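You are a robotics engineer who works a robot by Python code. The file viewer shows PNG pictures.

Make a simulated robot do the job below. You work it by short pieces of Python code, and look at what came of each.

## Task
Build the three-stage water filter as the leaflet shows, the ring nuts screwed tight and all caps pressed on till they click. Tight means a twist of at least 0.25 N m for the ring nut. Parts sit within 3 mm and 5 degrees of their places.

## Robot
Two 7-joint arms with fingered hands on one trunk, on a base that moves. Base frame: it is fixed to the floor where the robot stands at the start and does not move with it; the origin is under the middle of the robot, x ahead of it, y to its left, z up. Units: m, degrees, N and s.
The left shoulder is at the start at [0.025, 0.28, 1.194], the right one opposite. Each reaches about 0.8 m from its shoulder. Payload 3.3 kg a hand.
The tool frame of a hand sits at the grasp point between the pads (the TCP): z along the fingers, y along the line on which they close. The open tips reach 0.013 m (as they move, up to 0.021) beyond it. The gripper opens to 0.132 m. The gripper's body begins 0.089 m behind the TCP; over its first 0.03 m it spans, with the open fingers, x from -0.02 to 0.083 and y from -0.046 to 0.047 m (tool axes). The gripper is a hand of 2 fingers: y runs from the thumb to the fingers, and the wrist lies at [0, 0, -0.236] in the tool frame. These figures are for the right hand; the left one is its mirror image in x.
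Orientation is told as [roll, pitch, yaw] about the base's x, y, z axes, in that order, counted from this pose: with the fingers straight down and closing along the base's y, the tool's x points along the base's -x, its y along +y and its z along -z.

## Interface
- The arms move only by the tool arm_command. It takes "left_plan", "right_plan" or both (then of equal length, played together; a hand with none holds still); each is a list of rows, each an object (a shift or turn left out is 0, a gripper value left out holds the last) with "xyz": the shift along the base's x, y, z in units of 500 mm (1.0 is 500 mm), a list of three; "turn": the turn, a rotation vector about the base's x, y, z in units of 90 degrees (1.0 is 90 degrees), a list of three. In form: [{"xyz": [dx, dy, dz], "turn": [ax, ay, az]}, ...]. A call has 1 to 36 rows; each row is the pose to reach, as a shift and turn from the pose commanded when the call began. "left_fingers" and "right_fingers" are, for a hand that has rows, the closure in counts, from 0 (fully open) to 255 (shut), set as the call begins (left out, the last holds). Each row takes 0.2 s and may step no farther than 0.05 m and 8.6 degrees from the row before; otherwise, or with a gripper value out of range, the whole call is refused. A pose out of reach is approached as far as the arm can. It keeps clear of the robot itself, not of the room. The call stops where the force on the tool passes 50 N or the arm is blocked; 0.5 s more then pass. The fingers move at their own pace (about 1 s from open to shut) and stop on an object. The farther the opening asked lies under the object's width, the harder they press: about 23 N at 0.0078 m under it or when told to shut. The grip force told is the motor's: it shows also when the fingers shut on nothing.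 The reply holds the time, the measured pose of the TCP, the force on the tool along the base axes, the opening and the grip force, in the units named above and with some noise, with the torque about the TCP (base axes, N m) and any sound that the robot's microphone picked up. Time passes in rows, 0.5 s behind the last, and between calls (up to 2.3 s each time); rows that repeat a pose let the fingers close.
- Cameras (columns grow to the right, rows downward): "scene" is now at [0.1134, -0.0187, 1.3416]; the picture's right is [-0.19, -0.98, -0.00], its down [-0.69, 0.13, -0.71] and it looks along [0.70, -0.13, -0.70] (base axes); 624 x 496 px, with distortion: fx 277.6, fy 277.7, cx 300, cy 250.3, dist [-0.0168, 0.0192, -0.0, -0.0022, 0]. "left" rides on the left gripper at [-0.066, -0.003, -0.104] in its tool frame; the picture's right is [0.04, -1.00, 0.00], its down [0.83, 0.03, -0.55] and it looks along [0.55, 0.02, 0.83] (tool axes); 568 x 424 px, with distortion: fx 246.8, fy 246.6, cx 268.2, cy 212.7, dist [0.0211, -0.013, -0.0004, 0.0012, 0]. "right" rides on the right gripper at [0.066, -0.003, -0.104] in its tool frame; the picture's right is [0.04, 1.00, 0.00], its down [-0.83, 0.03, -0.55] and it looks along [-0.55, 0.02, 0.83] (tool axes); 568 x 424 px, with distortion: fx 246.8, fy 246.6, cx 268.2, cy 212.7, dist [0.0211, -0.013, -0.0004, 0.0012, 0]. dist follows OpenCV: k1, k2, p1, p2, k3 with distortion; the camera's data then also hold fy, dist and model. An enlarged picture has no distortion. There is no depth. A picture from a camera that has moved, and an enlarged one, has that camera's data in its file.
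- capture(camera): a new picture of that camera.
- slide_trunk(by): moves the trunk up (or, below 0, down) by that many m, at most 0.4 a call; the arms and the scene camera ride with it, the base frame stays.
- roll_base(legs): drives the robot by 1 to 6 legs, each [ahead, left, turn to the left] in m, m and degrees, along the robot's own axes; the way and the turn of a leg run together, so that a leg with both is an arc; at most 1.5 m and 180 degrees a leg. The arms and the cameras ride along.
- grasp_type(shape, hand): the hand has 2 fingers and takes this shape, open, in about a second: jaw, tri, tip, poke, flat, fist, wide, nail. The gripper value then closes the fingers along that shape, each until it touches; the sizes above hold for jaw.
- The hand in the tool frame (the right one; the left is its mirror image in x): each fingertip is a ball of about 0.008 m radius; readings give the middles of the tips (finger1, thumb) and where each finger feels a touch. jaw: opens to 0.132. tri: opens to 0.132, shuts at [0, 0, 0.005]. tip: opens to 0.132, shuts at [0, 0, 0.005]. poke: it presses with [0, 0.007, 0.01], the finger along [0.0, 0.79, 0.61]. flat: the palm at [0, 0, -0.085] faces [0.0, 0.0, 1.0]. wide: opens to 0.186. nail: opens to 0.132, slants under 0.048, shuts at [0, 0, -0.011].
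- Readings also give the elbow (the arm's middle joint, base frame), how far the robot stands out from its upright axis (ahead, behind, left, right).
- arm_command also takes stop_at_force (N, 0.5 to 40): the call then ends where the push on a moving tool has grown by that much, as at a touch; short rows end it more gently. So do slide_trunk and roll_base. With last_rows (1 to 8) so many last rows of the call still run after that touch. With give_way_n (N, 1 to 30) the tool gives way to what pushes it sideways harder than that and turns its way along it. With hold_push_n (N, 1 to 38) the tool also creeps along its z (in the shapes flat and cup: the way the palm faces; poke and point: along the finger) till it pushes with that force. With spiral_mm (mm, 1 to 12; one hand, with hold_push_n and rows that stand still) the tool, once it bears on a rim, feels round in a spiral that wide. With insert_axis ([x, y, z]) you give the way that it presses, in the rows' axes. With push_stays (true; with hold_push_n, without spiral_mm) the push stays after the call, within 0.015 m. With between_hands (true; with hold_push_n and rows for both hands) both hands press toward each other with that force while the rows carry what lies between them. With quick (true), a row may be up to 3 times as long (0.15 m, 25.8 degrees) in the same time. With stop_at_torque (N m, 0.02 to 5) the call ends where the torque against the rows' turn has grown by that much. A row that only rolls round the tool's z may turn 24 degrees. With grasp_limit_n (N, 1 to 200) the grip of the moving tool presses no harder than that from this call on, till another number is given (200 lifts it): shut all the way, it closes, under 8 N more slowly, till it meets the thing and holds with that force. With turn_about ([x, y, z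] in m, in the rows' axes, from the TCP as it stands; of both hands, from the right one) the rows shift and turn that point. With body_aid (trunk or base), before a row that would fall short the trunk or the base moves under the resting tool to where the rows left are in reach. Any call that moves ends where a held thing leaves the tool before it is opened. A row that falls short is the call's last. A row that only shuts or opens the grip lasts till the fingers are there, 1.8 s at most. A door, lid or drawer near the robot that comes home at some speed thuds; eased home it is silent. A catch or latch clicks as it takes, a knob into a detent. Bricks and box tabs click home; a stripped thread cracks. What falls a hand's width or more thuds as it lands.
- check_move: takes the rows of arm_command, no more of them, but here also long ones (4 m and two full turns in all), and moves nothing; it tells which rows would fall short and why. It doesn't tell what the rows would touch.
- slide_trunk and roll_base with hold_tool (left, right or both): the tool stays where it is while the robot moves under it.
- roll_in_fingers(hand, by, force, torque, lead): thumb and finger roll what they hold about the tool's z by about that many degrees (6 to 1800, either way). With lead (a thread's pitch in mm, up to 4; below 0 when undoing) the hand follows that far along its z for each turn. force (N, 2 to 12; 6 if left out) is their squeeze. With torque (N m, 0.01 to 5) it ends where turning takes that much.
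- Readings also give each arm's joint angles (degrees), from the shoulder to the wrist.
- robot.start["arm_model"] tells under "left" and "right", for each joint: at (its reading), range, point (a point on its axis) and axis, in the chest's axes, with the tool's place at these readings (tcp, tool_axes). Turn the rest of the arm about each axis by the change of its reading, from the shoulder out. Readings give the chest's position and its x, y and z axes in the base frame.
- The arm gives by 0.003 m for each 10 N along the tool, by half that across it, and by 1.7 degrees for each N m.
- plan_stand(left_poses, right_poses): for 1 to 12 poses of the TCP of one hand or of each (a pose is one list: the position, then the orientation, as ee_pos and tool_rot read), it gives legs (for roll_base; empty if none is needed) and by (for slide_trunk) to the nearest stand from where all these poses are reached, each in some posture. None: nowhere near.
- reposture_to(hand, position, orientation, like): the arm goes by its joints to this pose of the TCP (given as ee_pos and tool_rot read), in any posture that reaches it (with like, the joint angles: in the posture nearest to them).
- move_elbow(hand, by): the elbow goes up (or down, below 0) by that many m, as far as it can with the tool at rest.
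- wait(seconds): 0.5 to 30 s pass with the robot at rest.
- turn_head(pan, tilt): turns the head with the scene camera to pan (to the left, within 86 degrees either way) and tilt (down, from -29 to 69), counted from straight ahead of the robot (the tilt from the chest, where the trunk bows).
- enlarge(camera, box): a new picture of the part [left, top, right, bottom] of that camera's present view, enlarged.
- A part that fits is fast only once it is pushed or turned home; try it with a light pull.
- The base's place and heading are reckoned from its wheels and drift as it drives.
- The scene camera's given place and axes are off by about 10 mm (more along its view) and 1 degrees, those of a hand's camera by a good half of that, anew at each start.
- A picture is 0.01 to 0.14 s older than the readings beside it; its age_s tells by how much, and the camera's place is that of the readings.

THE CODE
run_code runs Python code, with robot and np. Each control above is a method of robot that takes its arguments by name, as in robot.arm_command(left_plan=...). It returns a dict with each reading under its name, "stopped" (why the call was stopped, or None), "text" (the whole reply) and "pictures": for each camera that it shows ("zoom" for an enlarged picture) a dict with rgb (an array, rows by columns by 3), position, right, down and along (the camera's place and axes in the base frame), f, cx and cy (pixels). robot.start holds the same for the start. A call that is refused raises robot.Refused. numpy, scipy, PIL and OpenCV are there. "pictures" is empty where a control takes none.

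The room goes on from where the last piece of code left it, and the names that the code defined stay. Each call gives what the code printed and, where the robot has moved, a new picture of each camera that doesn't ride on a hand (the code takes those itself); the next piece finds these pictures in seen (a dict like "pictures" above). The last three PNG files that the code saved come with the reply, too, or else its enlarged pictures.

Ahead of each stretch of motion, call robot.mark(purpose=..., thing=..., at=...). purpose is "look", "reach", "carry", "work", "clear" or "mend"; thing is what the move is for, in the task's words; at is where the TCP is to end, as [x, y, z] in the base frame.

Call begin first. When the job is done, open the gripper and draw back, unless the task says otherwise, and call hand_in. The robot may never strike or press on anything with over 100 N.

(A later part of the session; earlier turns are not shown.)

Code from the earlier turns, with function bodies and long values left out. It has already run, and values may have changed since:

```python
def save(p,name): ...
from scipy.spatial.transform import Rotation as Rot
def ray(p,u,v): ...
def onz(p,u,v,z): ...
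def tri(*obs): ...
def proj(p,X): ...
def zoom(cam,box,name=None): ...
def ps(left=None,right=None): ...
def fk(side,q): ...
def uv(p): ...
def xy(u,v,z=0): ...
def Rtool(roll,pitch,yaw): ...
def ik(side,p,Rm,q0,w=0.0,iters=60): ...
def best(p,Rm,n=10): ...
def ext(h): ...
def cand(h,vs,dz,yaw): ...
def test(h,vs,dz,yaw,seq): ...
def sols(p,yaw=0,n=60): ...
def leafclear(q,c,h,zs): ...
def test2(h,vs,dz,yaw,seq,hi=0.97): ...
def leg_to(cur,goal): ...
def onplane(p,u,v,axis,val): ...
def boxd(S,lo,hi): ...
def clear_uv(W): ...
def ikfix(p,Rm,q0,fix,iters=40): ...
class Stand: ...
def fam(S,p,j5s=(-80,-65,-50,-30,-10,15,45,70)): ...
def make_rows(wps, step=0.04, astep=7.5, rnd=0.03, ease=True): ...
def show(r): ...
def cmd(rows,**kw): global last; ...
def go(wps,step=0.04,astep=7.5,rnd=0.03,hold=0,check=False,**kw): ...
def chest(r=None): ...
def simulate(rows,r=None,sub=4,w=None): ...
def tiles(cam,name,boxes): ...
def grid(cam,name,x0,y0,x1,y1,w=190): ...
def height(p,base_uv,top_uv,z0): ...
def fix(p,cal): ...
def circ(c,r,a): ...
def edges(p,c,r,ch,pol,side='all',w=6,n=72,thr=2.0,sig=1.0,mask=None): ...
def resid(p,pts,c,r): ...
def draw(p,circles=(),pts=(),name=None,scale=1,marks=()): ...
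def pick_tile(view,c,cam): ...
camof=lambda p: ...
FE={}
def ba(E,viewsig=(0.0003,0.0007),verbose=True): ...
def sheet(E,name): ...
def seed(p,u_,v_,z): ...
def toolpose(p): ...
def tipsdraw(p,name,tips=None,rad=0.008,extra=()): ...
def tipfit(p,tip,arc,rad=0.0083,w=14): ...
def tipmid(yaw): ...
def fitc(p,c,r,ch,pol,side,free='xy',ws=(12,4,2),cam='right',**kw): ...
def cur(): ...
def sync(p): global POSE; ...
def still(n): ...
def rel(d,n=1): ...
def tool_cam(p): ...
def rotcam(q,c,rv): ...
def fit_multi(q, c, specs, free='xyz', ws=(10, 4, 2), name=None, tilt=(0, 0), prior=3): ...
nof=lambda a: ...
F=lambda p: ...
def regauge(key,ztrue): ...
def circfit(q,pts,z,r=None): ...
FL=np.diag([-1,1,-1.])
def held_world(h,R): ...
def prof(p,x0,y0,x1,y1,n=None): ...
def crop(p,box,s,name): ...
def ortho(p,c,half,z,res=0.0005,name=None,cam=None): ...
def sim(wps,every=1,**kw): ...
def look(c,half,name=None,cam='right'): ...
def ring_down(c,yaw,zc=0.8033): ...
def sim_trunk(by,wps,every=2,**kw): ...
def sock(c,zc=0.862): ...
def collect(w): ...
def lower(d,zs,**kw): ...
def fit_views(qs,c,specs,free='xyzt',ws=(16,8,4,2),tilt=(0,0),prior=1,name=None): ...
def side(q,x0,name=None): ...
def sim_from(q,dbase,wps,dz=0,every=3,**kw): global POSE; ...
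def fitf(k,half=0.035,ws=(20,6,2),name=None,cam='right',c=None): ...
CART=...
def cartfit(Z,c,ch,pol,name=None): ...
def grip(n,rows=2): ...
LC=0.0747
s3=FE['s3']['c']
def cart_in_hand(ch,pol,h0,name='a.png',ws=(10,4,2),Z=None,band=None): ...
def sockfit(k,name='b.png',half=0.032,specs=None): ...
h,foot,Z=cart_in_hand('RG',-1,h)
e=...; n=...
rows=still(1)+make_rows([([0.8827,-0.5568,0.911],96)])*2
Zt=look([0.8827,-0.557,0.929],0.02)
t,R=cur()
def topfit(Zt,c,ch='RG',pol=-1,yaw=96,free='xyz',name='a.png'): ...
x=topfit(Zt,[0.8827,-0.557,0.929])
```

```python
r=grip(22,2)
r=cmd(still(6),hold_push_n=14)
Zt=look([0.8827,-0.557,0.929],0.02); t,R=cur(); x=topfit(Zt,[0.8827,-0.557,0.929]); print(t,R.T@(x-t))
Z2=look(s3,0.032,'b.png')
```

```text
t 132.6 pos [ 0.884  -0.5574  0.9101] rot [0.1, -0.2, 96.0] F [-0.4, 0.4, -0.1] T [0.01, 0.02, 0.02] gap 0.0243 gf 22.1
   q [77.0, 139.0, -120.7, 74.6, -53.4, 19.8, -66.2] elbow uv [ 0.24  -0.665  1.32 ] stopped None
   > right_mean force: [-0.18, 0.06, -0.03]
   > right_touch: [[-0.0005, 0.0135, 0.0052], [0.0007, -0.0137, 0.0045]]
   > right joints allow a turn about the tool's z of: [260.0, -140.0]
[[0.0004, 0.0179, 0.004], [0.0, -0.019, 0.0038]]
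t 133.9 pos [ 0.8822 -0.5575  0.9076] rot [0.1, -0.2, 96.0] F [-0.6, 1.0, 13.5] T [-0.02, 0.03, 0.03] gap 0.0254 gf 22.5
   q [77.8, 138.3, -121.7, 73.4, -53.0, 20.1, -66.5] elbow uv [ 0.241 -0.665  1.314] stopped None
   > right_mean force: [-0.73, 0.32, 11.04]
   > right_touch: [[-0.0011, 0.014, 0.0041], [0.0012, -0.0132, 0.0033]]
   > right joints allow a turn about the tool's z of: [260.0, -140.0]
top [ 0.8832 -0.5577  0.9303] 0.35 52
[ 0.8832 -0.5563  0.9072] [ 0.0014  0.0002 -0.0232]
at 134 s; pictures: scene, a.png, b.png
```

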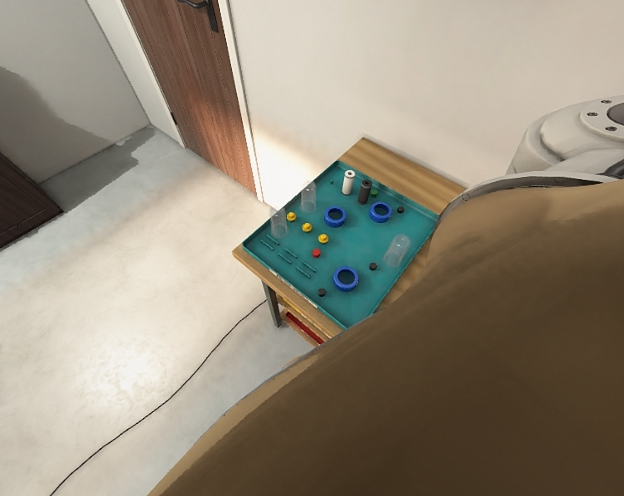

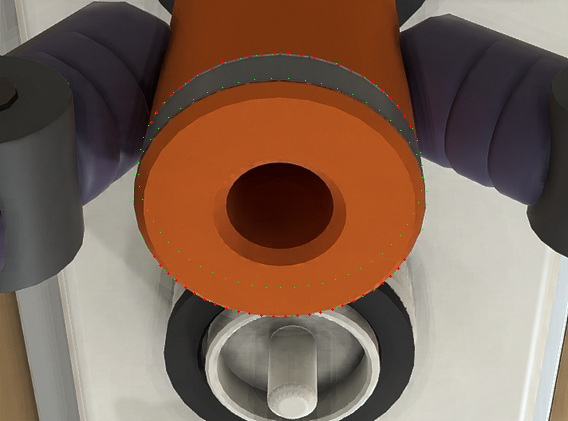

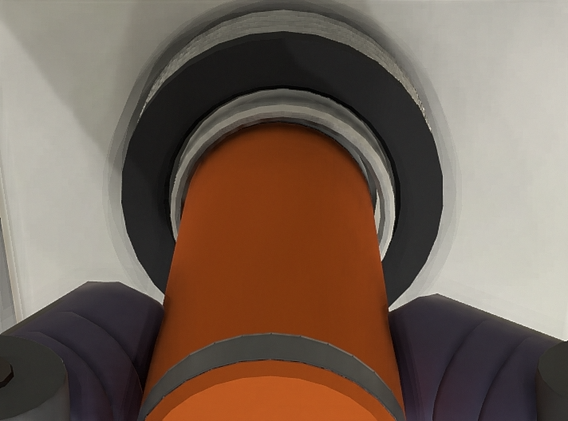

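```python
r=cmd(rel([0,0,0.0055],2)+rel([0,0,0.0055])*3)
Zt=look([0.8827,-0.557,0.929],0.02); t,R=cur(); x=topfit(Zt,[0.8827,-0.557,0.929]); print(t,R.T@(x-t))
```

```text
t 135.0 pos [ 0.8835 -0.5574  0.909 ] rot [0.1, -0.2, 96.0] F [-1.1, 0.6, 3.1] T [-0.01, 0.03, -0.01] gap 0.0252 gf 22.0
   q [77.3, 138.6, -121.3, 74.1, -53.2, 20.0, -66.2] elbow uv [ 0.24  -0.666  1.319] stopped None
   > right_mean force: [-1.64, 0.26, 2.82]
   > right_touch: [[-0.0007, 0.0133, 0.0036], [0.0014, -0.0133, 0.003]]
   > right joints allow a turn about the tool's z of: [260.0, -140.0]
top [ 0.8831 -0.5587  0.9303] 0.42 52
[ 0.883  -0.5572  0.908 ] [ 0.0015  0.     -0.0223]
at 135 s; pictures: scene, a.png
```

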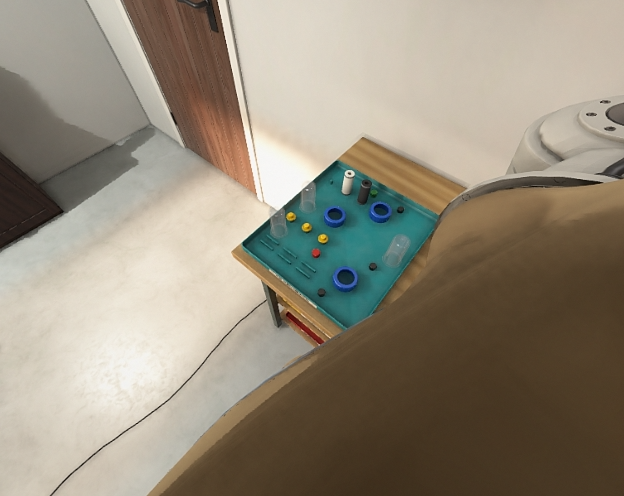

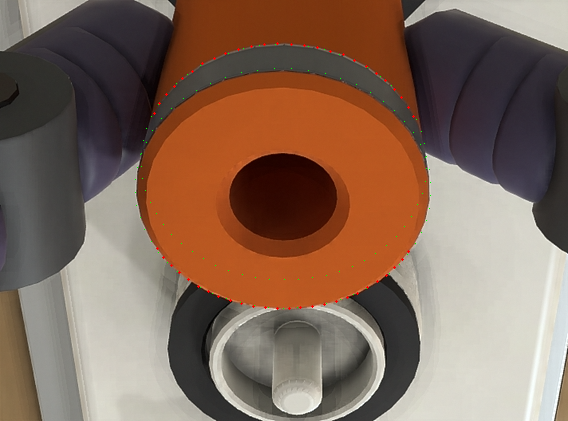

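```python
r=cmd(rel([0,0,0.003])*4)
Zt=look([0.8827,-0.557,0.929],0.02); t,R=cur(); x=topfit(Zt,[0.8827,-0.557,0.929]); print(t,R.T@(x-t))
```

```text
t 135.9 pos [ 0.8822 -0.558   0.913 ] rot [0.1, -0.2, 96.0] F [-1.0, 0.0, 0.0] T [0.0, 0.01, -0.01] gap 0.0252 gf 21.9
   q [76.8, 139.0, -120.8, 74.7, -53.3, 20.0, -66.1] elbow uv [ 0.241 -0.664  1.319] stopped None
   > right_mean force: [-0.29, -0.26, 0.15]
   > right_touch: [[-0.0012, 0.0128, 0.0041], [0.0011, -0.0134, 0.0035]]
   > right joints allow a turn about the tool's z of: [250.0, -140.0]
top [ 0.8838 -0.5594  0.9339] 0.45 52
[ 0.8835 -0.5576  0.9117] [ 0.0018 -0.0001 -0.0221]
at 136 s; pictures: scene, a.png
```

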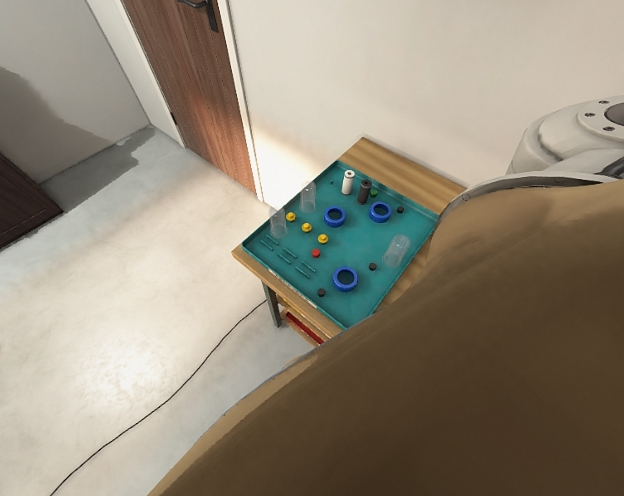

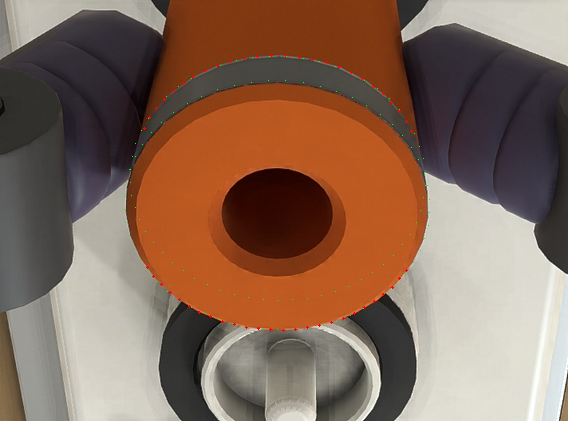

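```python
r=cmd(rel([-0.0005,0.0003,-0.0045],2))
robot.mark(purpose='clear',thing='orange cartridge',at=[0.872,-0.50,0.95])
t,R=cur()
r=cmd(still(1)+make_rows([([0.883,-0.5573,0.952],96),([0.874,-0.51,0.952],96)],step=0.03,rnd=0.012),right_fingers=165)
x,Z2=sockfit('s2',half=0.027,name='a.png')
sp=fit_multi(F(Z2),np.r_[x[:2],0.853],[(0,0.0046,'L',-1,'near')],'z',ws=(14,4,2),name='b.png'); print('spigot base',sp)
sp=fit_multi(F(Z2),np.r_[x[:2],0.853],[(0,0.0148,'L',0,'far',lambda a:np.abs(np.sin(a-np.radians(96)))<0.8)],'z',ws=(14,4,2),name='c.png'); print('floor edge',sp)
```

```text
t 136.8 pos [ 0.8825 -0.5568  0.9083] rot [0.0, -0.2, 95.9] F [0.6, 0.7, 6.0] T [0.0, -0.03, 0.0] gap 0.0253 gf 21.3
   q [77.4, 138.9, -121.4, 74.4, -52.9, 19.7, -66.2] elbow uv [ 0.242 -0.665  1.317] stopped None
   > right_touch: [[-0.0009, 0.013, 0.004], [0.0003, -0.0138, 0.0035]]
   > right joints allow a turn about the tool's z of: [260.0, -140.0]
t 139.7 pos [ 0.8714 -0.5107  0.9515] rot [-0.1, 0.3, 96.2] F [0.9, 0.1, 0.4] T [-0.01, -0.01, 0.02] gap 0.0465 gf 0.0
   q [69.5, 141.4, -109.2, 89.1, -57.4, 16.4, -56.0] elbow uv [ 0.233 -0.664  1.348] stopped None
   > right joints allow a turn about the tool's z of: [240.0, -170.0]
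s2 [ 0.8697 -0.4708  0.8608] 0.44 30
spigot base (array([ 0.8697, -0.4708,  0.8546,  0.    ,  0.    ]), 0.37062387608358294, 30)
floor edge (array([ 0.8697, -0.4708,  0.8519,  0.    ,  0.    ]), 0.13280423691595572, 20)
at 140 s; pictures: scene, a.png, b.png, c.png
```

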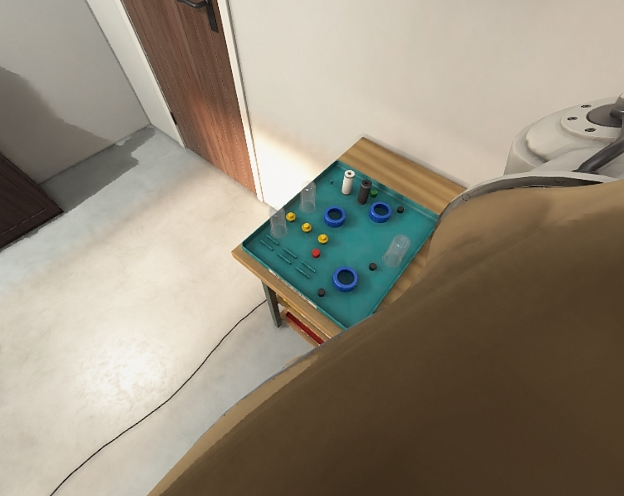

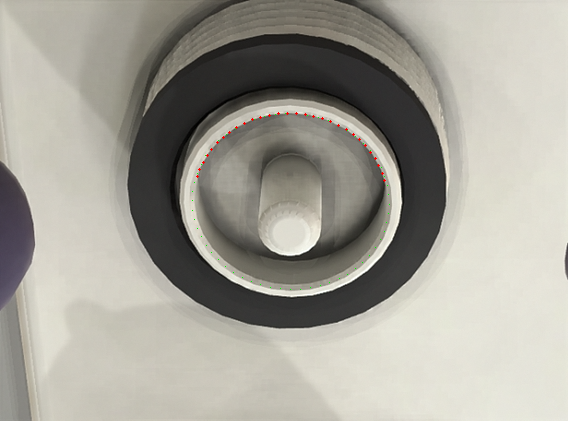

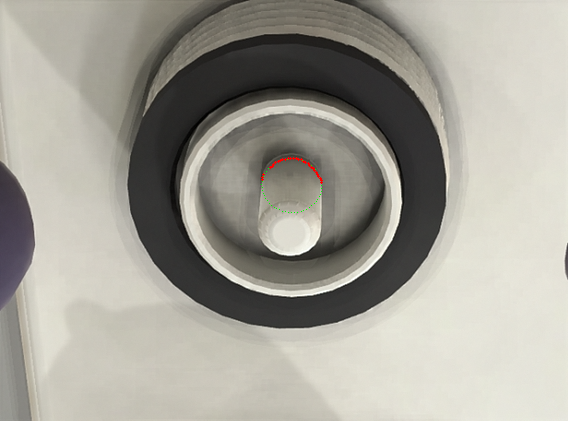

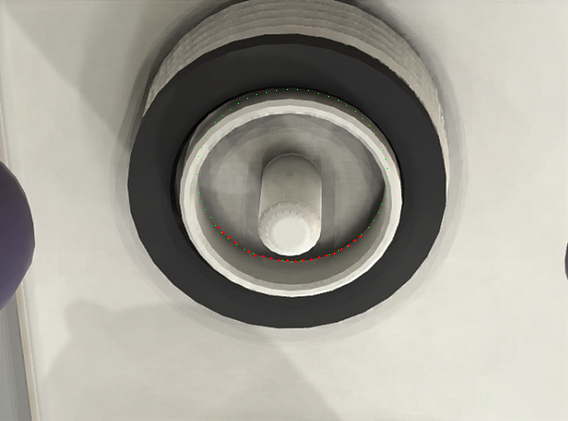

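```python
def safe_go(wp,minclear=0.028,every=99,**kw):
    k2={k:kw[k] for k in ('step','rnd','astep') if k in kw}
    rows=make_rows(wp,**k2); o=simulate(rows); mc=np.min([a[2] for a in o],0); err=max(a[1] for a in o)
    print('rows',len(rows),'min clear',mc.round(3),'err',round(err,4),'end q',o[-1][0].round(0))
    if mc.min()<minclear or err>0.002:
        for i,a in enumerate(o): print(i,a[0].round(0),round(a[1],4),a[2].round(3),a[3].round(3))
        raise RuntimeError('not moved')
    return go(wp,check=True,**kw)
c=CART['black']
robot.mark(purpose='reach',thing='black cartridge',at=[c[0],c[1],0.864])
r=safe_go([([0.868,-0.44,0.915],96),([0.83,-0.22,0.905],96),([0.777,-0.08,0.915],96),([c[0],c[1],0.901],96)],rnd=0.04)
Z=look(c-[0,0,0.03],0.05); t,R=cur(); print(t)
def cartfit(Z,c,ch,pol,name='a.png',yaw=96):
    m=lambda a:np.abs(np.sin(a-np.radians(yaw)))<0.9
    x,e,n=fit_multi(F(Z),c,[(-0.0008,0.014,ch,pol,'far',m),(-LC+0.0005,0.014,'G',1,'near',m)],'xyz',ws=(12,4,2),name=name); print('both',x[:3],round(e,2),n)
    top,e,n=fit_multi(F(Z),np.r_[x[:2],0.8787],[(-0.0008,0.014,ch,pol,'far',m)],'xy',ws=(4,2)); print('top only',top[:3],round(e,2),n)
    return x[:3]
x=cartfit(Z,c,'G',1)
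```

```text
rows 14 min clear [0.024 0.142 0.167] err 0.0 end q [ 81.  73. -96.  78. -74.   0.  -0.]
0 [  71.  140. -109.   91.  -58.   14.  -53.] 0.0 [0.024 0.142 0.17 ] [ 0.243 -0.663  1.343]
1 [  73.  136. -109.   93.  -58.   10.  -48.] 0.0 [0.035 0.157 0.168] [ 0.256 -0.654  1.331]
2 [  75.  132. -109.   96.  -59.    7.  -42.] 0.0 [0.043 0.172 0.167] [ 0.269 -0.642  1.322]
3 [  76.  128. -107.   98.  -60.    5.  -36.] 0.0 [0.049 0.186 0.17 ] [ 0.282 -0.628  1.316]
4 [  76.  124. -105.  100.  -62.    3.  -30.] 0.0 [0.055 0.202 0.172] [ 0.296 -0.61   1.31 ]
5 [  77.  119. -103.  101.  -64.    2.  -24.] 0.0 [0.062 0.222 0.17 ] [ 0.309 -0.588  1.303]
6 [  78.  113. -102.  100.  -66.    1.  -19.] 0.0 [0.068 0.246 0.168] [ 0.322 -0.563  1.297]
7 [  78.  107. -101.   98.  -67.    0.  -15.] 0.0 [0.075 0.272 0.169] [ 0.333 -0.535  1.29 ]
8 [ 79. 101. -99.  97. -69.  -0. -10.] 0.0 [0.08  0.299 0.171] [ 0.34  -0.506  1.284]
9 [ 80.  95. -98.  95. -72.  -1.  -6.] 0.0 [0.084 0.325 0.174] [ 0.344 -0.476  1.279]
10 [ 81.  89. -97.  92. -74.  -1.  -3.] 0.0 [0.087 0.339 0.179] [ 0.345 -0.445  1.275]
11 [ 82.  83. -96.  87. -76.  -1.  -1.] 0.0 [0.09  0.344 0.185] [ 0.343 -0.412  1.271]
12 [ 82.  76. -96.  81. -75.  -0.  -0.] 0.0 [0.093 0.344 0.191] [ 0.336 -0.377  1.266]
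13 [ 81.  73. -96.  78. -74.   0.  -0.] 0.0 [0.096 0.344 0.194] [ 0.332 -0.363  1.262]
Traceback (most recent call last):
  File "code110", line 12, in <module>
    r=safe_go([([0.868,-0.44,0.915],96),([0.83,-0.22,0.905],96),([0.777,-0.08,0.915],96),([c[0],c[1],0.901],96)],rnd=0.04)
  File "code110", line 8, in safe_go
    raise RuntimeError('not moved')
RuntimeError: not moved
at 140 s; pictures: none, as the robot has not moved
```

```python
r=safe_go([([0.868,-0.44,0.915],96),([0.83,-0.22,0.905],96),([0.777,-0.08,0.915],96),([c[0],c[1],0.901],96)],rnd=0.04,minclear=0.02)
Z=look(c-[0,0,0.03],0.05); t,R=cur(); print(t)
def cartfit(Z,c,ch,pol,name='a.png',yaw=96):
    m=lambda a:np.abs(np.sin(a-np.radians(yaw)))<0.9
    x,e,n=fit_multi(F(Z),c,[(-0.0008,0.014,ch,pol,'far',m),(-LC+0.0005,0.014,'G',1,'near',m)],'xyz',ws=(12,4,2),name=name); print('both',x[:3],round(e,2),n)
    top,e,n=fit_multi(F(Z),np.r_[x[:2],0.8787],[(-0.0008,0.014,ch,pol,'far',m)],'xy',ws=(4,2)); print('top only',top[:3],round(e,2),n)
    return x[:3]
x=cartfit(Z,c,'G',1)
```

```text
rows 14 min clear [0.024 0.142 0.167] err 0.0 end q [ 81.  73. -96.  78. -74.   0.  -0.]
t 143.0 pos [ 0.7726 -0.0542  0.9026] rot [-0.1, -0.1, 96.1] F [0.5, 0.3, 0.1] T [0.03, 0.0, -0.02] gap 0.0463 gf 0.0
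   q [78.0, 73.5, -92.1, 77.8, -75.3, -0.6, -1.4] elbow uv [ 0.332 -0.367  1.263] stopped None
   > right joints allow a turn about the tool's z of: [170.0, -170.0]
[ 0.7703 -0.054   0.9014]
both [ 0.7684 -0.0522  0.8751] 0.24 45
top only [ 0.7683 -0.0524  0.8787] 0.67 4
at 143 s; pictures: scene, a.png
```

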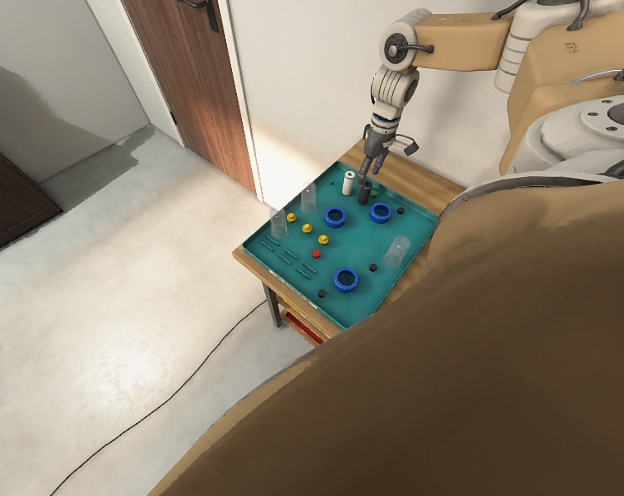

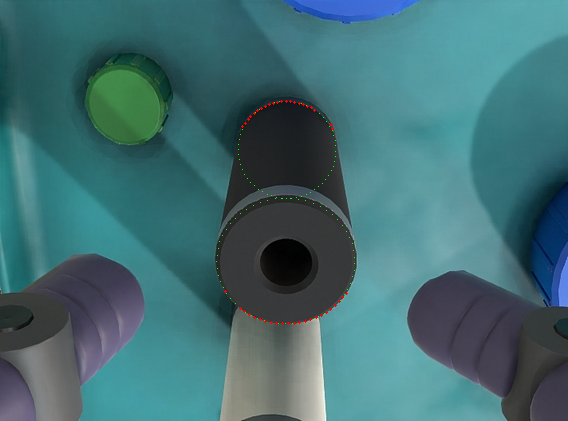

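```python
m96=lambda a:np.abs(np.sin(a-np.radians(96)))<0.9
x,e,n=fit_multi(F(Z),x+[0,-0.002,0.003],[(-0.0008,0.014,'G',1,'far',m96),(-LC+0.0052,0.014,'G',1,'near',m96)],'xyz',ws=(4,2),name='a.png'); print(x,e,n)
top,e,n=fit_multi(F(Z),np.r_[x[:2],0.8787],[(-0.0008,0.014,'G',1,'far',m96)],'xy',ws=(10,3)); print(top,e,n)
ft,e,n=fit_multi(F(Z),np.r_[x[:2],0.8095],[(0,0.014,'G',1,'near',m96)],'xy',ws=(3,2)); print(ft,e,n)
print('with r=0.0138',fit_multi(F(Z),top[:3],[(-0.0008,0.0138,'G',1,'far',m96),(-0.0052,0.0138,'G',-1,'near',m96)],'xyz',ws=(5,2)))
```

```text
[ 0.7686 -0.054   0.878   0.      0.    ] 0.11750726667857836 46
[ 0.7687 -0.0544  0.8787  0.      0.    ] 0.08026931287592377 23
[ 0.7687 -0.0542  0.8095  0.      0.    ] 0.18756583895156345 23
with r=0.0138 (array([ 0.7688, -0.0554,  0.8807,  0.    ,  0.    ]), 0.108482534905905, 49)
at 143 s; pictures: a.png
```

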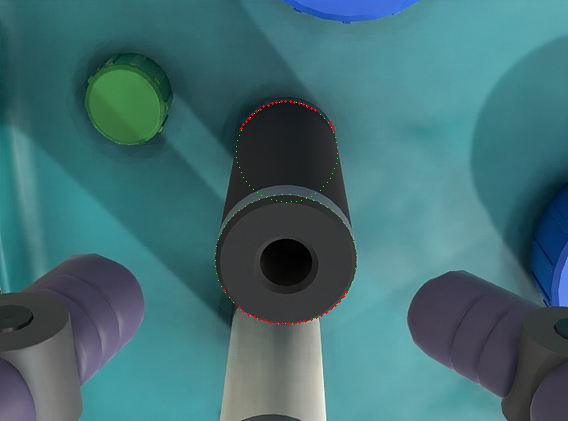

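```python
c=np.array([0.7687,-0.0542,0.8787])
r=go([([c[0],c[1],0.885],96),([c[0],c[1],0.863],96)],step=0.02,rnd=0.005,hold=1)
Z=look(c-[0,0,0.03],0.045); t,R=cur()
x,e,n=fit_multi(F(Z),c,[(-0.0008,0.014,'G',1,'far',m96),(-LC+0.0052,0.014,'G',1,'near',m96)],'xyz',ws=(8,3,2),name='a.png'); print(x,e,n,t,R.T@(x[:3]-t))
```

```text
t 144.0 pos [ 0.7691 -0.0532  0.8636] rot [0.1, -0.1, 96.2] F [-0.9, -0.1, 0.6] T [-0.03, -0.01, 0.0] gap 0.0463 gf 0.0
   q [76.1, 71.1, -98.9, 75.4, -66.7, 0.9, -0.9] elbow uv [ 0.326 -0.354  1.25 ] stopped None
   > right joints allow a turn about the tool's z of: [180.0, -180.0]
[ 0.7682 -0.0531  0.8792  0.      0.    ] 0.18919472876215931 51 [ 0.7676 -0.0535  0.8643] [-0.0003 -0.0007 -0.0149]
at 144 s; pictures: scene, a.png
```

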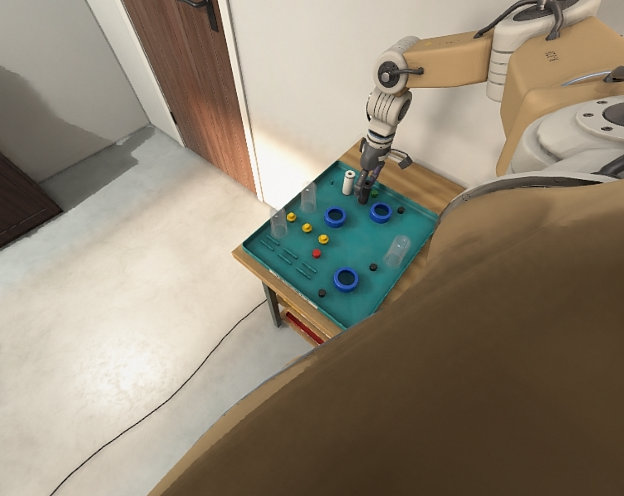

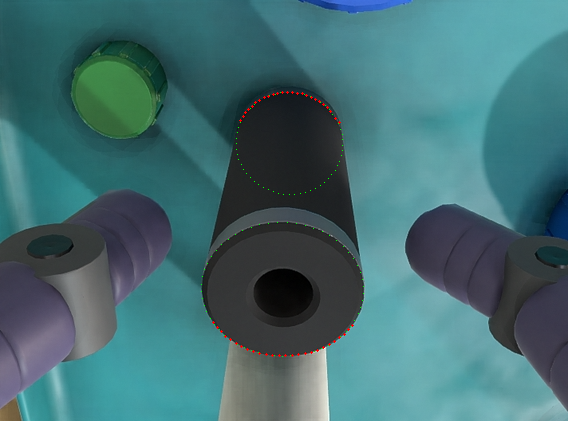

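```python
r=cmd(rel([0.0005,0.0005,0])*2,right_fingers=255,grasp_limit_n=10)
robot.mark(purpose='carry',thing='black cartridge',at=[0.870,-0.470,0.913])
r=cmd(rel([0,0,0.04],2))
def cart_in_hand(ch,pol,h0,name='a.png',ws=(10,4,2),Z=None,band=None,free='xyt'):
    if Z is None: Z=zoom('right',[180,85,360,290]); sync(Z)
    q=tool_cam(Z); band=band or (ch,pol)
    sp=[(-0.0008,0.014,ch,pol,'far',lambda a:np.abs(np.sin(a))<0.85),(-LC+0.0052,0.014,band[0],band[1],'near',lambda a:np.abs(np.sin(a))<0.93)]
    h,e,n=fit_multi(q,h0[:3],sp,free,ws=ws,tilt=h0[3:],name=name,prior=1)
    foot=h[:3]+Rot.from_rotvec([h[3],h[4],0]).apply([0,0,-LC]); print('top',h[:3],'tilt',np.degrees(h[3:]),'foot',foot,round(e,2),n)
    return h,foot,Z
h,foot,Z=cart_in_hand('G',1,[0,0,0.0149,0,0],ws=(6,3,2))
```

```text
t 145.5 pos [ 0.7705 -0.0526  0.863 ] rot [-0.1, -0.3, 96.1] F [0.6, 0.4, 0.4] T [0.04, 0.01, 0.01] gap 0.0237 gf 10.1
   q [76.0, 71.0, -98.8, 75.0, -66.7, 1.0, -1.1] elbow uv [ 0.326 -0.354  1.25 ] stopped None
   > right_touch: [[0.001, 0.0149, 0.0045], [0.0018, -0.013, 0.0038]]
   > right joints allow a turn about the tool's z of: [180.0, -180.0]
t 146.4 pos [ 0.7698 -0.0509  0.9061] rot [-0.1, -0.4, 96.1] F [-0.6, -1.0, 0.2] T [0.0, -0.02, -0.01] gap 0.0234 gf 9.9
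   q [81.7, 73.6, -96.2, 78.5, -74.7, 0.2, -0.6] elbow uv [ 0.333 -0.362  1.265] stopped None
   > right_touch: [[0.0004, 0.0155, 0.0047], [0.0021, -0.0131, 0.0046]]
   > right joints allow a turn about the tool's z of: [170.0, -170.0]
top [0.0002 0.0013 0.0149] tilt [-0.4932  0.8312] foot [-0.0009  0.0006 -0.0598] 0.13 50
at 146 s; pictures: scene, a.png
```

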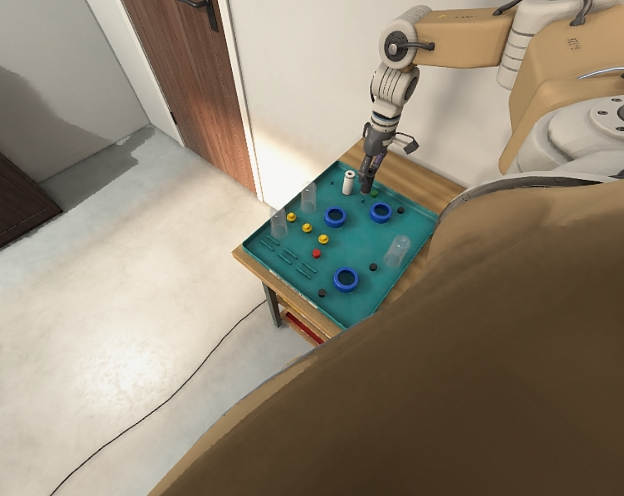

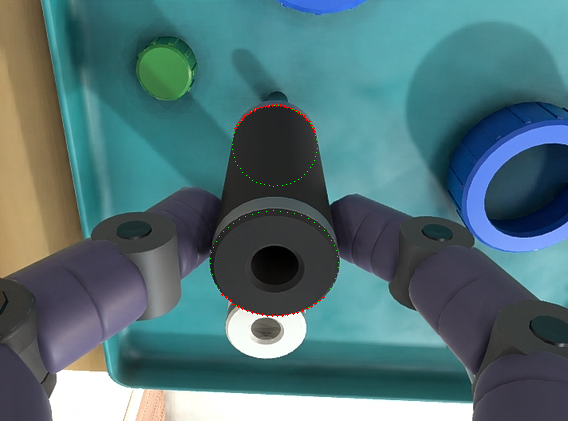

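```python
def to_socket(k,first):
    s=FE[k]['c']; T=s-Rtool(0,0,96)@FL@foot
    wp=first+[([0.85,-0.31,0.94],96)]+([([T[0],T[1]+0.02,0.943],96)] if k!='s1' else [])+[([T[0],T[1],0.936],96)]
    return safe_go(wp,rnd=0.03,hold=1)
r=to_socket('s2',[([0.78,-0.08,0.925],96),([0.815,-0.19,0.925],96)])
h,foot,Z=cart_in_hand('L',1,h,ws=(4,2)); t,R=cur(); fw=t+R@FL@foot; print('foot',fw)
x,Z2=sockfit('s2')
```

```text
rows 12 min clear [0.047 0.162 0.167] err 0.0 end q [  79.  139. -105.   90.  -67.    9.  -54.]
t 149.1 pos [ 0.8693 -0.4699  0.9356] rot [0.4, 0.2, 96.2] F [-0.2, -0.2, -0.7] T [0.0, -0.02, 0.02] gap 0.0234 gf 4.4
   q [69.9, 136.8, -109.3, 92.4, -56.1, 13.6, -48.7] elbow uv [ 0.252 -0.651  1.344] stopped None
   > right_touch: [[0.0007, 0.0151, 0.0046], [0.0017, -0.0129, 0.0039]]
   > right joints allow a turn about the tool's z of: [230.0, -160.0]
top [-0.0003  0.0016  0.0149] tilt [-1.3596  0.7908] foot [-0.0014 -0.0002 -0.0598] 0.12 46
foot [ 0.8707 -0.4703  0.8751]
s2 [ 0.8701 -0.4689  0.8608] 0.39 28
at 149 s; pictures: scene, a.png, b.png
```

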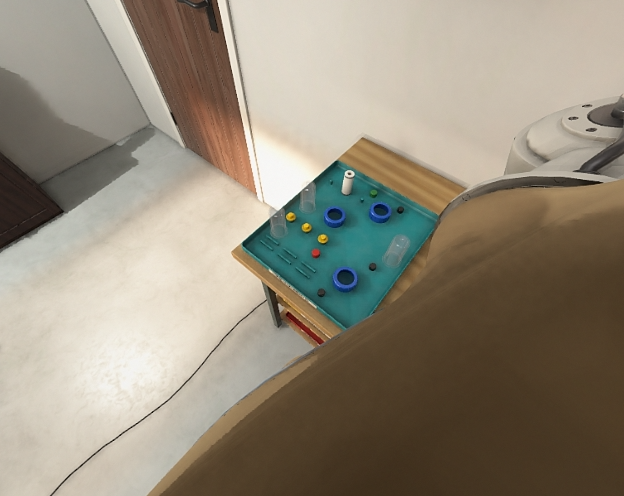

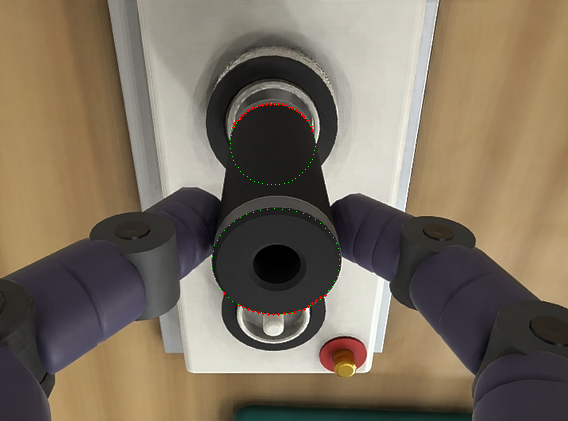

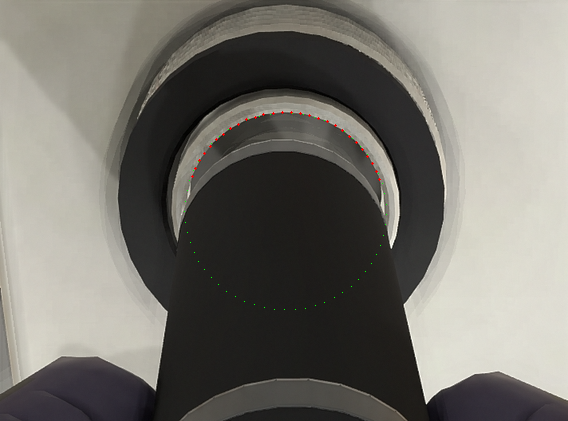

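```python
def seat(dxy,depth,f=4):
    zs=[0.002]+list(np.arange(0.006,depth-0.003,0.005))+[depth-0.002,depth+0.001,depth+0.003]
    return lower(dxy,zs,stop_at_force=f)
r=seat(x[:2]-fw[:2],fw[2]-0.8538)
def topchk(k,ch,pol,name='a.png'):
    c=np.r_[FE[k]['c'][:2],0.9285]; Zt=look(c,0.03); t,R=cur()
    x,e,n=fit_multi(F(Zt),c,[(-0.0008,0.014,ch,pol,'far',m96),(-0.0052,0.014,ch,-pol,'near',m96)],'xyz',ws=(14,6,3),name=name); print('top',x[:3],round(e,2),n,'tool',t); return x[:3]
x=topchk('s2','L',1); Z2=look(FE['s2']['c'],0.032,'b.png')
```

```text
t 151.0 pos [ 0.8689 -0.4674  0.9119] rot [0.3, 0.4, 96.2] F [0.1, -0.4, 3.6] T [0.01, -0.03, 0.04] gap 0.0244 gf 7.7
   q [73.0, 134.8, -114.0, 90.8, -53.6, 11.7, -48.5] elbow uv [ 0.258 -0.649  1.328] stopped None
   > right_touch: [[0.0006, 0.0151, 0.0048], [0.0014, -0.0134, 0.003]]
   > right joints allow a turn about the tool's z of: [230.0, -160.0]
top [ 0.8685 -0.4701  0.9296] 0.2 46 tool [ 0.8694 -0.468   0.9121]
at 151 s; pictures: scene, a.png, b.png
```

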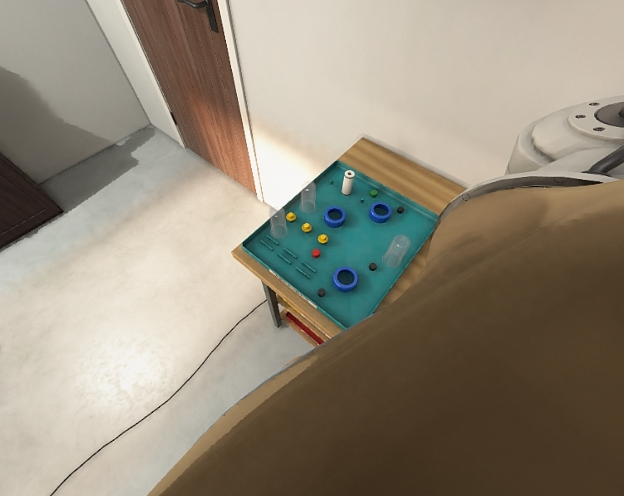

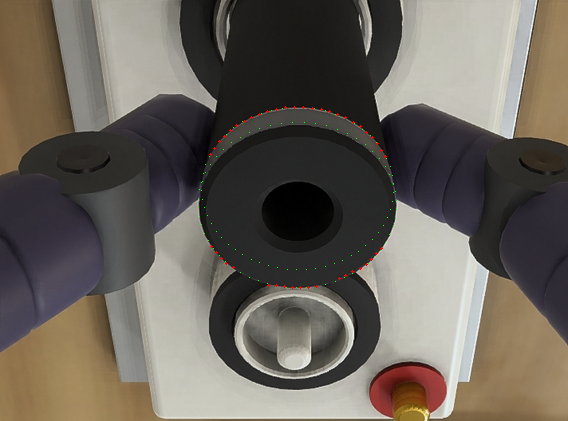

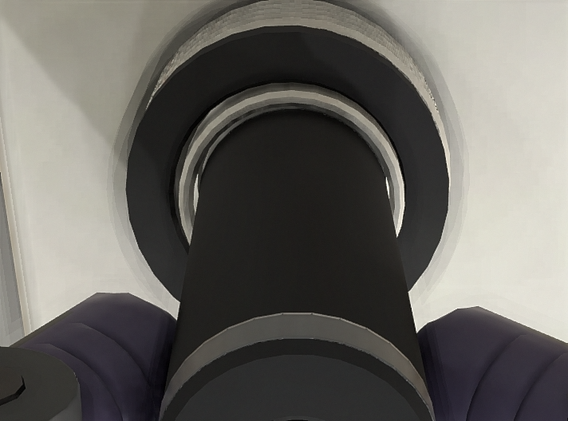

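```python
robot.mark(purpose='clear',thing='black cartridge',at=[0.865,-0.42,0.915])
t,R=cur()
r=cmd(still(1)+make_rows([([0.865,-0.425,0.916],96)],step=0.025),right_fingers=165)
c=np.array([0.764,0.0015,0.8787])
robot.mark(purpose='reach',thing='white cartridge',at=[c[0],c[1],0.864])
r=safe_go([([0.83,-0.22,0.912],96),([0.775,-0.04,0.915],96),([c[0],c[1],0.90],96)],rnd=0.04,hold=1)
Z=look(c-[0,0,0.03],0.05); t,R=cur(); print(t)
x,e,n=fit_multi(F(Z),c,[(-0.0008,0.014,'R',-1,'far',m96),(-LC+0.0052,0.014,'R',-1,'near',m96)],'xyz',ws=(14,4,2),name='a.png'); print(x,e,n,R.T@(x[:3]-t))
```

```text
t 153.0 pos [ 0.8673 -0.4249  0.9158] rot [0.0, 0.2, 96.2] F [0.0, 0.1, 1.1] T [0.0, 0.0, 0.03] gap 0.046 gf 0.1
   q [72.3, 131.9, -109.7, 95.5, -55.5, 8.8, -41.4] elbow uv [ 0.269 -0.634  1.331] stopped None
   > right joints allow a turn about the tool's z of: [220.0, -160.0]
rows 13 min clear [0.038 0.175 0.168] err 0.0 end q [ 80.  60. -94.  59. -76.   2.  -7.]
t 156.1 pos [0.7626 0.0012 0.8993] rot [-0.3, -0.2, 95.5] F [0.1, 0.4, 0.2] T [0.04, 0.01, -0.02] gap 0.046 gf 0.0
   q [83.6, 61.3, -99.0, 61.9, -74.8, 3.7, -3.7] elbow uv [ 0.309 -0.306  1.261] stopped None
   > right joints allow a turn about the tool's z of: [180.0, -180.0]
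[0.7621 0.0018 0.9012]
[0.7656 0.0024 0.8793 0.     0.    ] 0.1678375692876529 52 [-0.0002 -0.0034  0.0219]
at 156 s; pictures: scene, a.png
```

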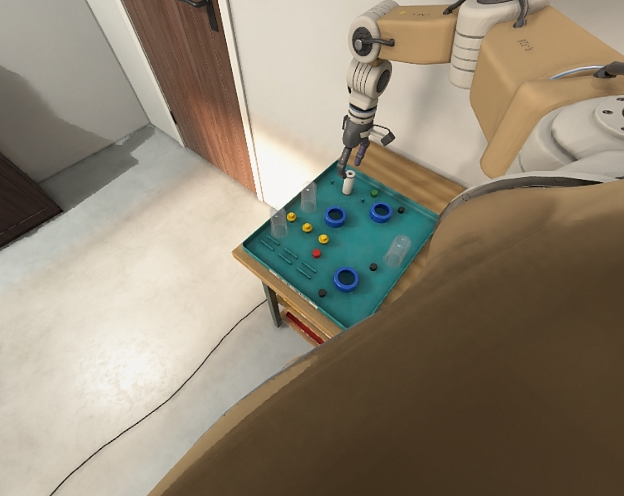

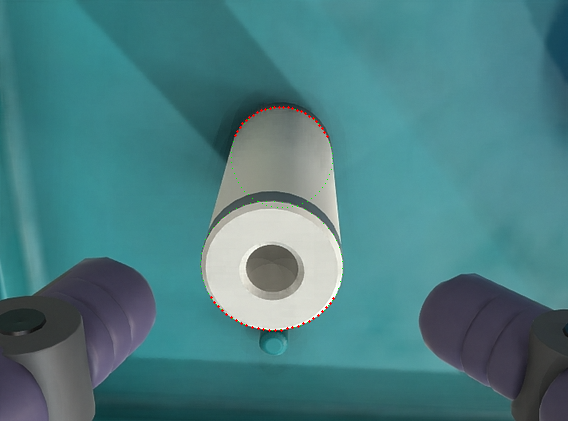

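```python
c=x[:3].copy()
r=go([([c[0],c[1],0.885],96),([c[0],c[1],0.8635],96)],step=0.02,rnd=0.005,hold=1)
Z=look(c-[0,0,0.03],0.045); t,R=cur()
x,e,n=fit_multi(F(Z),c,[(-0.0008,0.014,'R',-1,'far',m96),(-LC+0.0052,0.014,'R',-1,'near',m96)],'xyz',ws=(10,3,2)); print(x,e,n,t,R.T@(x[:3]-t))
dd=x[:3]-t; hz=dd[2]; dd[2]=0
if np.linalg.norm(dd)<0.003:
    r=cmd(rel(dd)*2,right_fingers=255,grasp_limit_n=10)
    robot.mark(purpose='carry',thing='white cartridge',at=[0.8575,-0.383,0.913])
    r=cmd(rel([0,0,0.04],2))
    h,foot,Z=cart_in_hand('R',-1,[0,0,hz,0,0],ws=(8,3,2))
```

```text
t 157.7 pos [0.7659 0.002  0.8623] rot [0.2, -0.3, 96.1] F [-0.2, -0.4, -0.1] T [0.03, -0.01, 0.03] gap 0.046 gf 0.1
   q [77.6, 58.5, -99.7, 55.7, -68.5, 6.0, -6.8] elbow uv [ 0.3   -0.298  1.241] stopped None
   > right joints allow a turn about the tool's z of: [190.0, -180.0]
[0.7658 0.0025 0.8785 0.     0.    ] 0.2090572541229941 52 [0.7659 0.0021 0.8616] [-0.0005  0.0002 -0.0169]
t 159.2 pos [0.7652 0.0024 0.8615] rot [0.2, -0.3, 96.1] F [0.4, 0.0, -0.1] T [0.03, -0.04, -0.01] gap 0.0233 gf 10.3
   q [77.6, 58.2, -99.9, 55.0, -68.5, 6.2, -7.1] elbow uv [ 0.302 -0.298  1.241] stopped None
   > right_touch: [[0.0012, 0.0162, 0.0048], [0.0017, -0.0124, 0.005]]
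   > right joints allow a turn about the tool's z of: [190.0, -180.0]
t 160.1 pos [0.7643 0.0014 0.9024] rot [0.2, -0.3, 96.2] F [0.3, 0.6, -0.3] T [0.0, 0.01, 0.01] gap 0.0236 gf 9.9
   q [83.3, 61.3, -98.3, 60.3, -75.0, 4.2, -5.9] elbow uv [ 0.306 -0.307  1.26 ] stopped None
   > right_touch: [[0.0016, 0.016, 0.0059], [0.0019, -0.0125, 0.005]]
   > right joints allow a turn about the tool's z of: [180.0, -180.0]
top [-0.0002  0.0022  0.0169] tilt [-1.2366  0.8617] foot [-0.0013  0.0006 -0.0578] 0.18 50
at 160 s; pictures: scene, a.png
```

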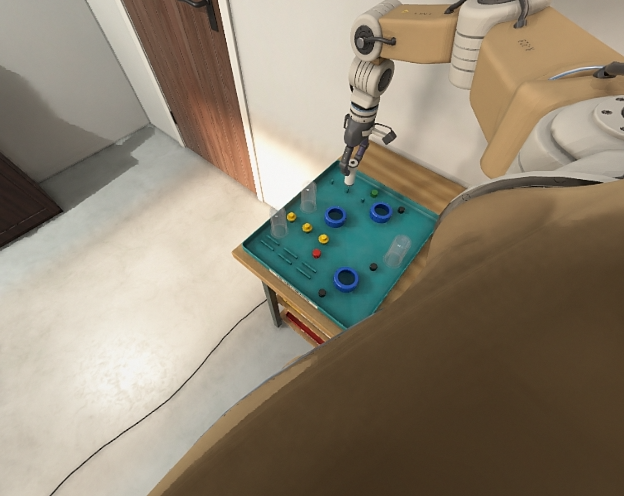

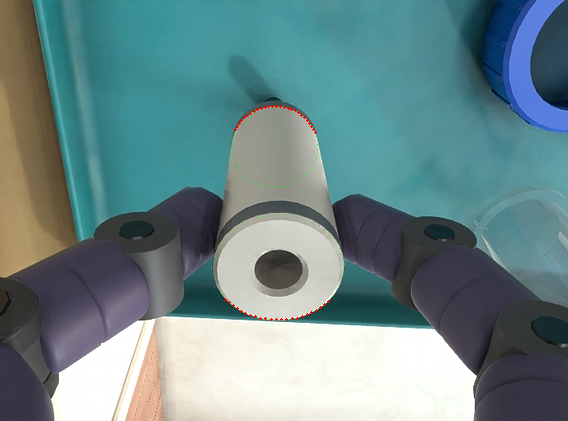

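```python
s=FE['s1']['c']; T=s-Rtool(0,0,96)@FL@foot
r=safe_go([([0.772,-0.03,0.925],96),([0.815,-0.19,0.925],96),([0.848,-0.32,0.937],96),([T[0],T[1],0.934],96)],rnd=0.03,hold=1)
h,foot,Z=cart_in_hand('L',-1,h,ws=(4,2)); t,R=cur(); fw=t+R@FL@foot; print('foot',fw)
x,Z2=sockfit('s1')
```

```text
rows 12 min clear [0.058 0.187 0.165] err 0.0 end q [  81.  131. -101.   99.  -71.    3.  -38.]
t 163.6 pos [ 0.8574 -0.3822  0.9343] rot [-0.1, 0.1, 96.0] F [0.2, -0.3, -0.4] T [-0.02, 0.03, 0.02] gap 0.022 gf 4.3
   q [69.6, 129.4, -101.4, 100.9, -60.3, 7.6, -33.6] elbow uv [ 0.277 -0.62   1.336] stopped None
   > right_touch: [[0.001, 0.0152, 0.005], [0.0022, -0.0118, 0.0042]]
   > right joints allow a turn about the tool's z of: [210.0, -150.0]
top [-0.001   0.0014  0.0169] tilt [-0.2831  0.1081] foot [-0.0012  0.0011 -0.0578] 0.09 50
foot [ 0.8571 -0.3841  0.8769]
s1 [ 0.8572 -0.3829  0.8608] 0.34 28
at 164 s; pictures: scene, a.png, b.png
```

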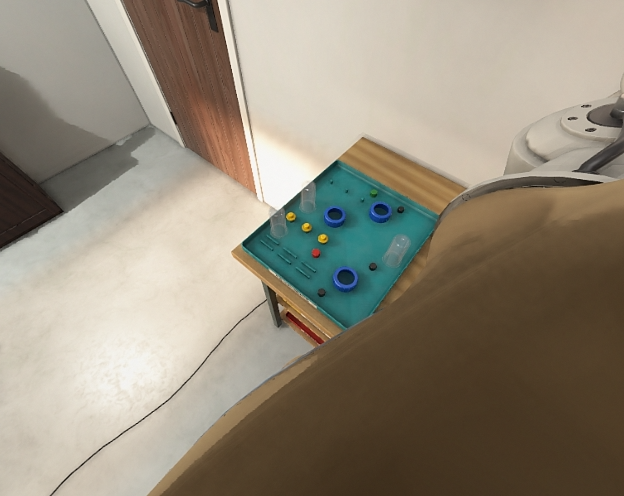

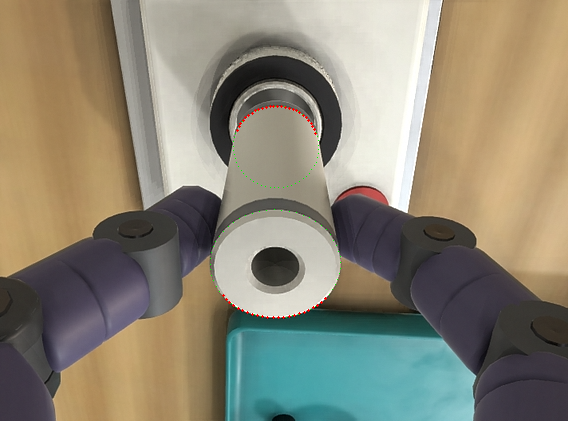

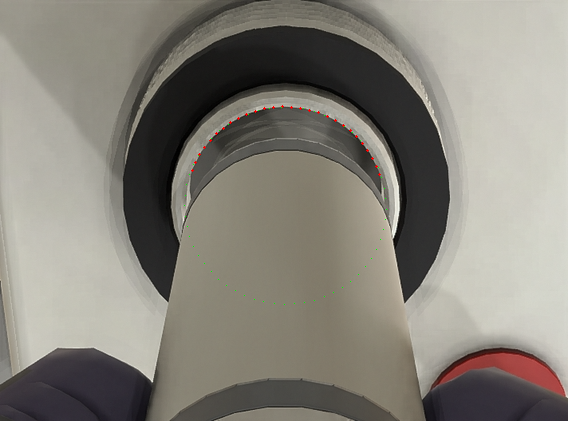

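```python
r=seat(x[:2]-fw[:2],fw[2]-0.8538)
x=topchk('s1','L',-1); Z2=look(FE['s1']['c'],0.032,'b.png')
if r['right_ee_pos'][2]<0.9135:
    robot.mark(purpose='clear',thing='white cartridge',at=[0.853,-0.335,0.915])
    r=cmd(still(1)+make_rows([([0.853,-0.335,0.913],96)],step=0.025),right_fingers=165)
    save(robot.capture(camera='right')['pictures']['right'],'c.png')
```

```text
t 165.9 pos [ 0.8568 -0.3719  0.9099] rot [-0.1, -0.4, 96.4] F [-3.1, 10.0, 1.5] T [0.04, 0.07, -0.05] gap 0.0138 gf 8.9
   q [72.0, 126.6, -107.1, 99.1, -56.2, 6.0, -33.2] elbow uv [ 0.284 -0.615  1.322] stopped stopped in row 7 (right hand): the force on the tool changed by as much as was asked; the commanded pose now lies on the row's line, as far along as the tool got
   > right_touch: [[0.0053, 0.0086, 0.0065], [0.0049, -0.0044, 0.0033]]
   > right joints allow a turn about the tool's z of: [210.0, -150.0]
   > stopped in row 7 (right hand): the force on the tool changed by as much as was asked; the commanded pose now lies on the row's line, as far along as the tool got
top [ 0.8593 -0.3767  0.9187] 0.67 6 tool [ 0.8571 -0.3715  0.909 ]
t 169.1 pos [ 0.8527 -0.3422  0.9114] rot [0.1, 0.5, 96.0] F [0.7, -0.8, 0.7] T [-0.01, 0.03, 0.03] gap 0.0463 gf 0.1
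   q [71.2, 122.0, -103.6, 100.2, -59.0, 4.6, -27.3] elbow uv [ 0.301 -0.599  1.318] stopped None
   > right joints allow a turn about the tool's z of: [200.0, -160.0]
at 169 s; pictures: scene, a.png, b.png, c.png
```

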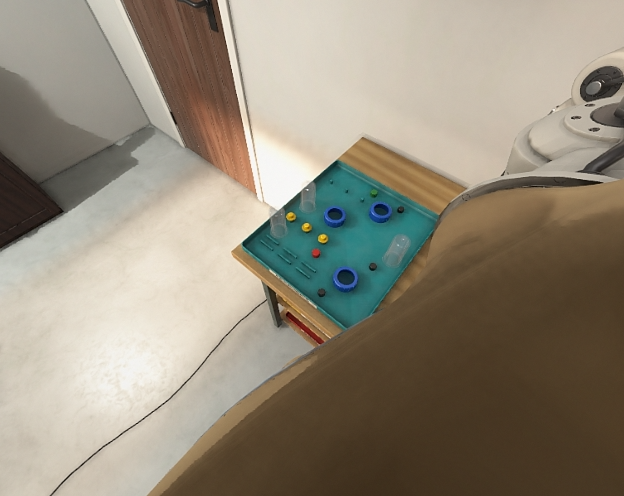

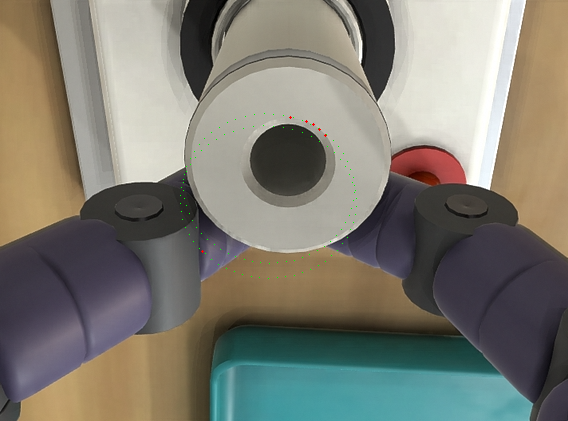

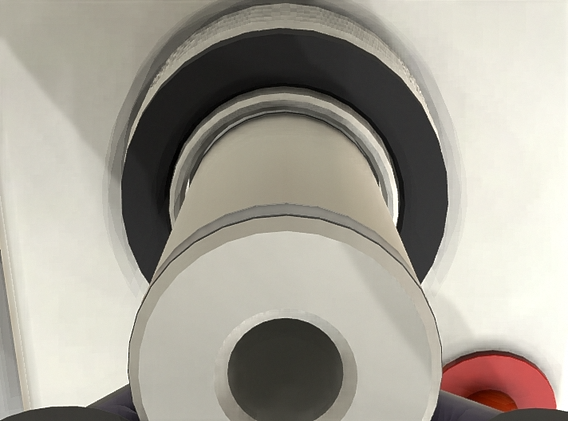

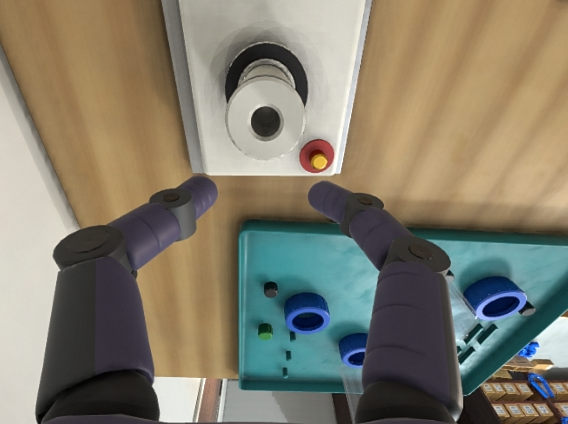

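```python
c=np.r_[FE['s1']['c'][:2],0.9285]; Zt=look(c-[0,0,0.01],0.035); t,R=cur()
mm=lambda a:np.abs(np.sin(a-np.radians(96)))<0.98
x,e,n=fit_multi(F(Zt),c,[(-0.0008,0.014,'L',-1,'far',mm),(0,0.005,'L',1,'near')],'xyz',ws=(14,6,3),name='a.png'); print('top',x[:3],round(e,2),n,'tool',t)
draw(F(Zt),[(c,0.014),(c,0.005),(FE['s1']['c'],0.0148),(FE['s1']['c']-[0,0,0.0045],0.0246)],name='b.png')
Zs=look([0.60,-0.02,0.84],0.10,'c.png',cam='scene')
```

```text
top [ 0.8574 -0.3836  0.928 ] 0.3 50 tool [ 0.853  -0.3426  0.9102]
at 169 s; pictures: a.png, b.png, c.png
```

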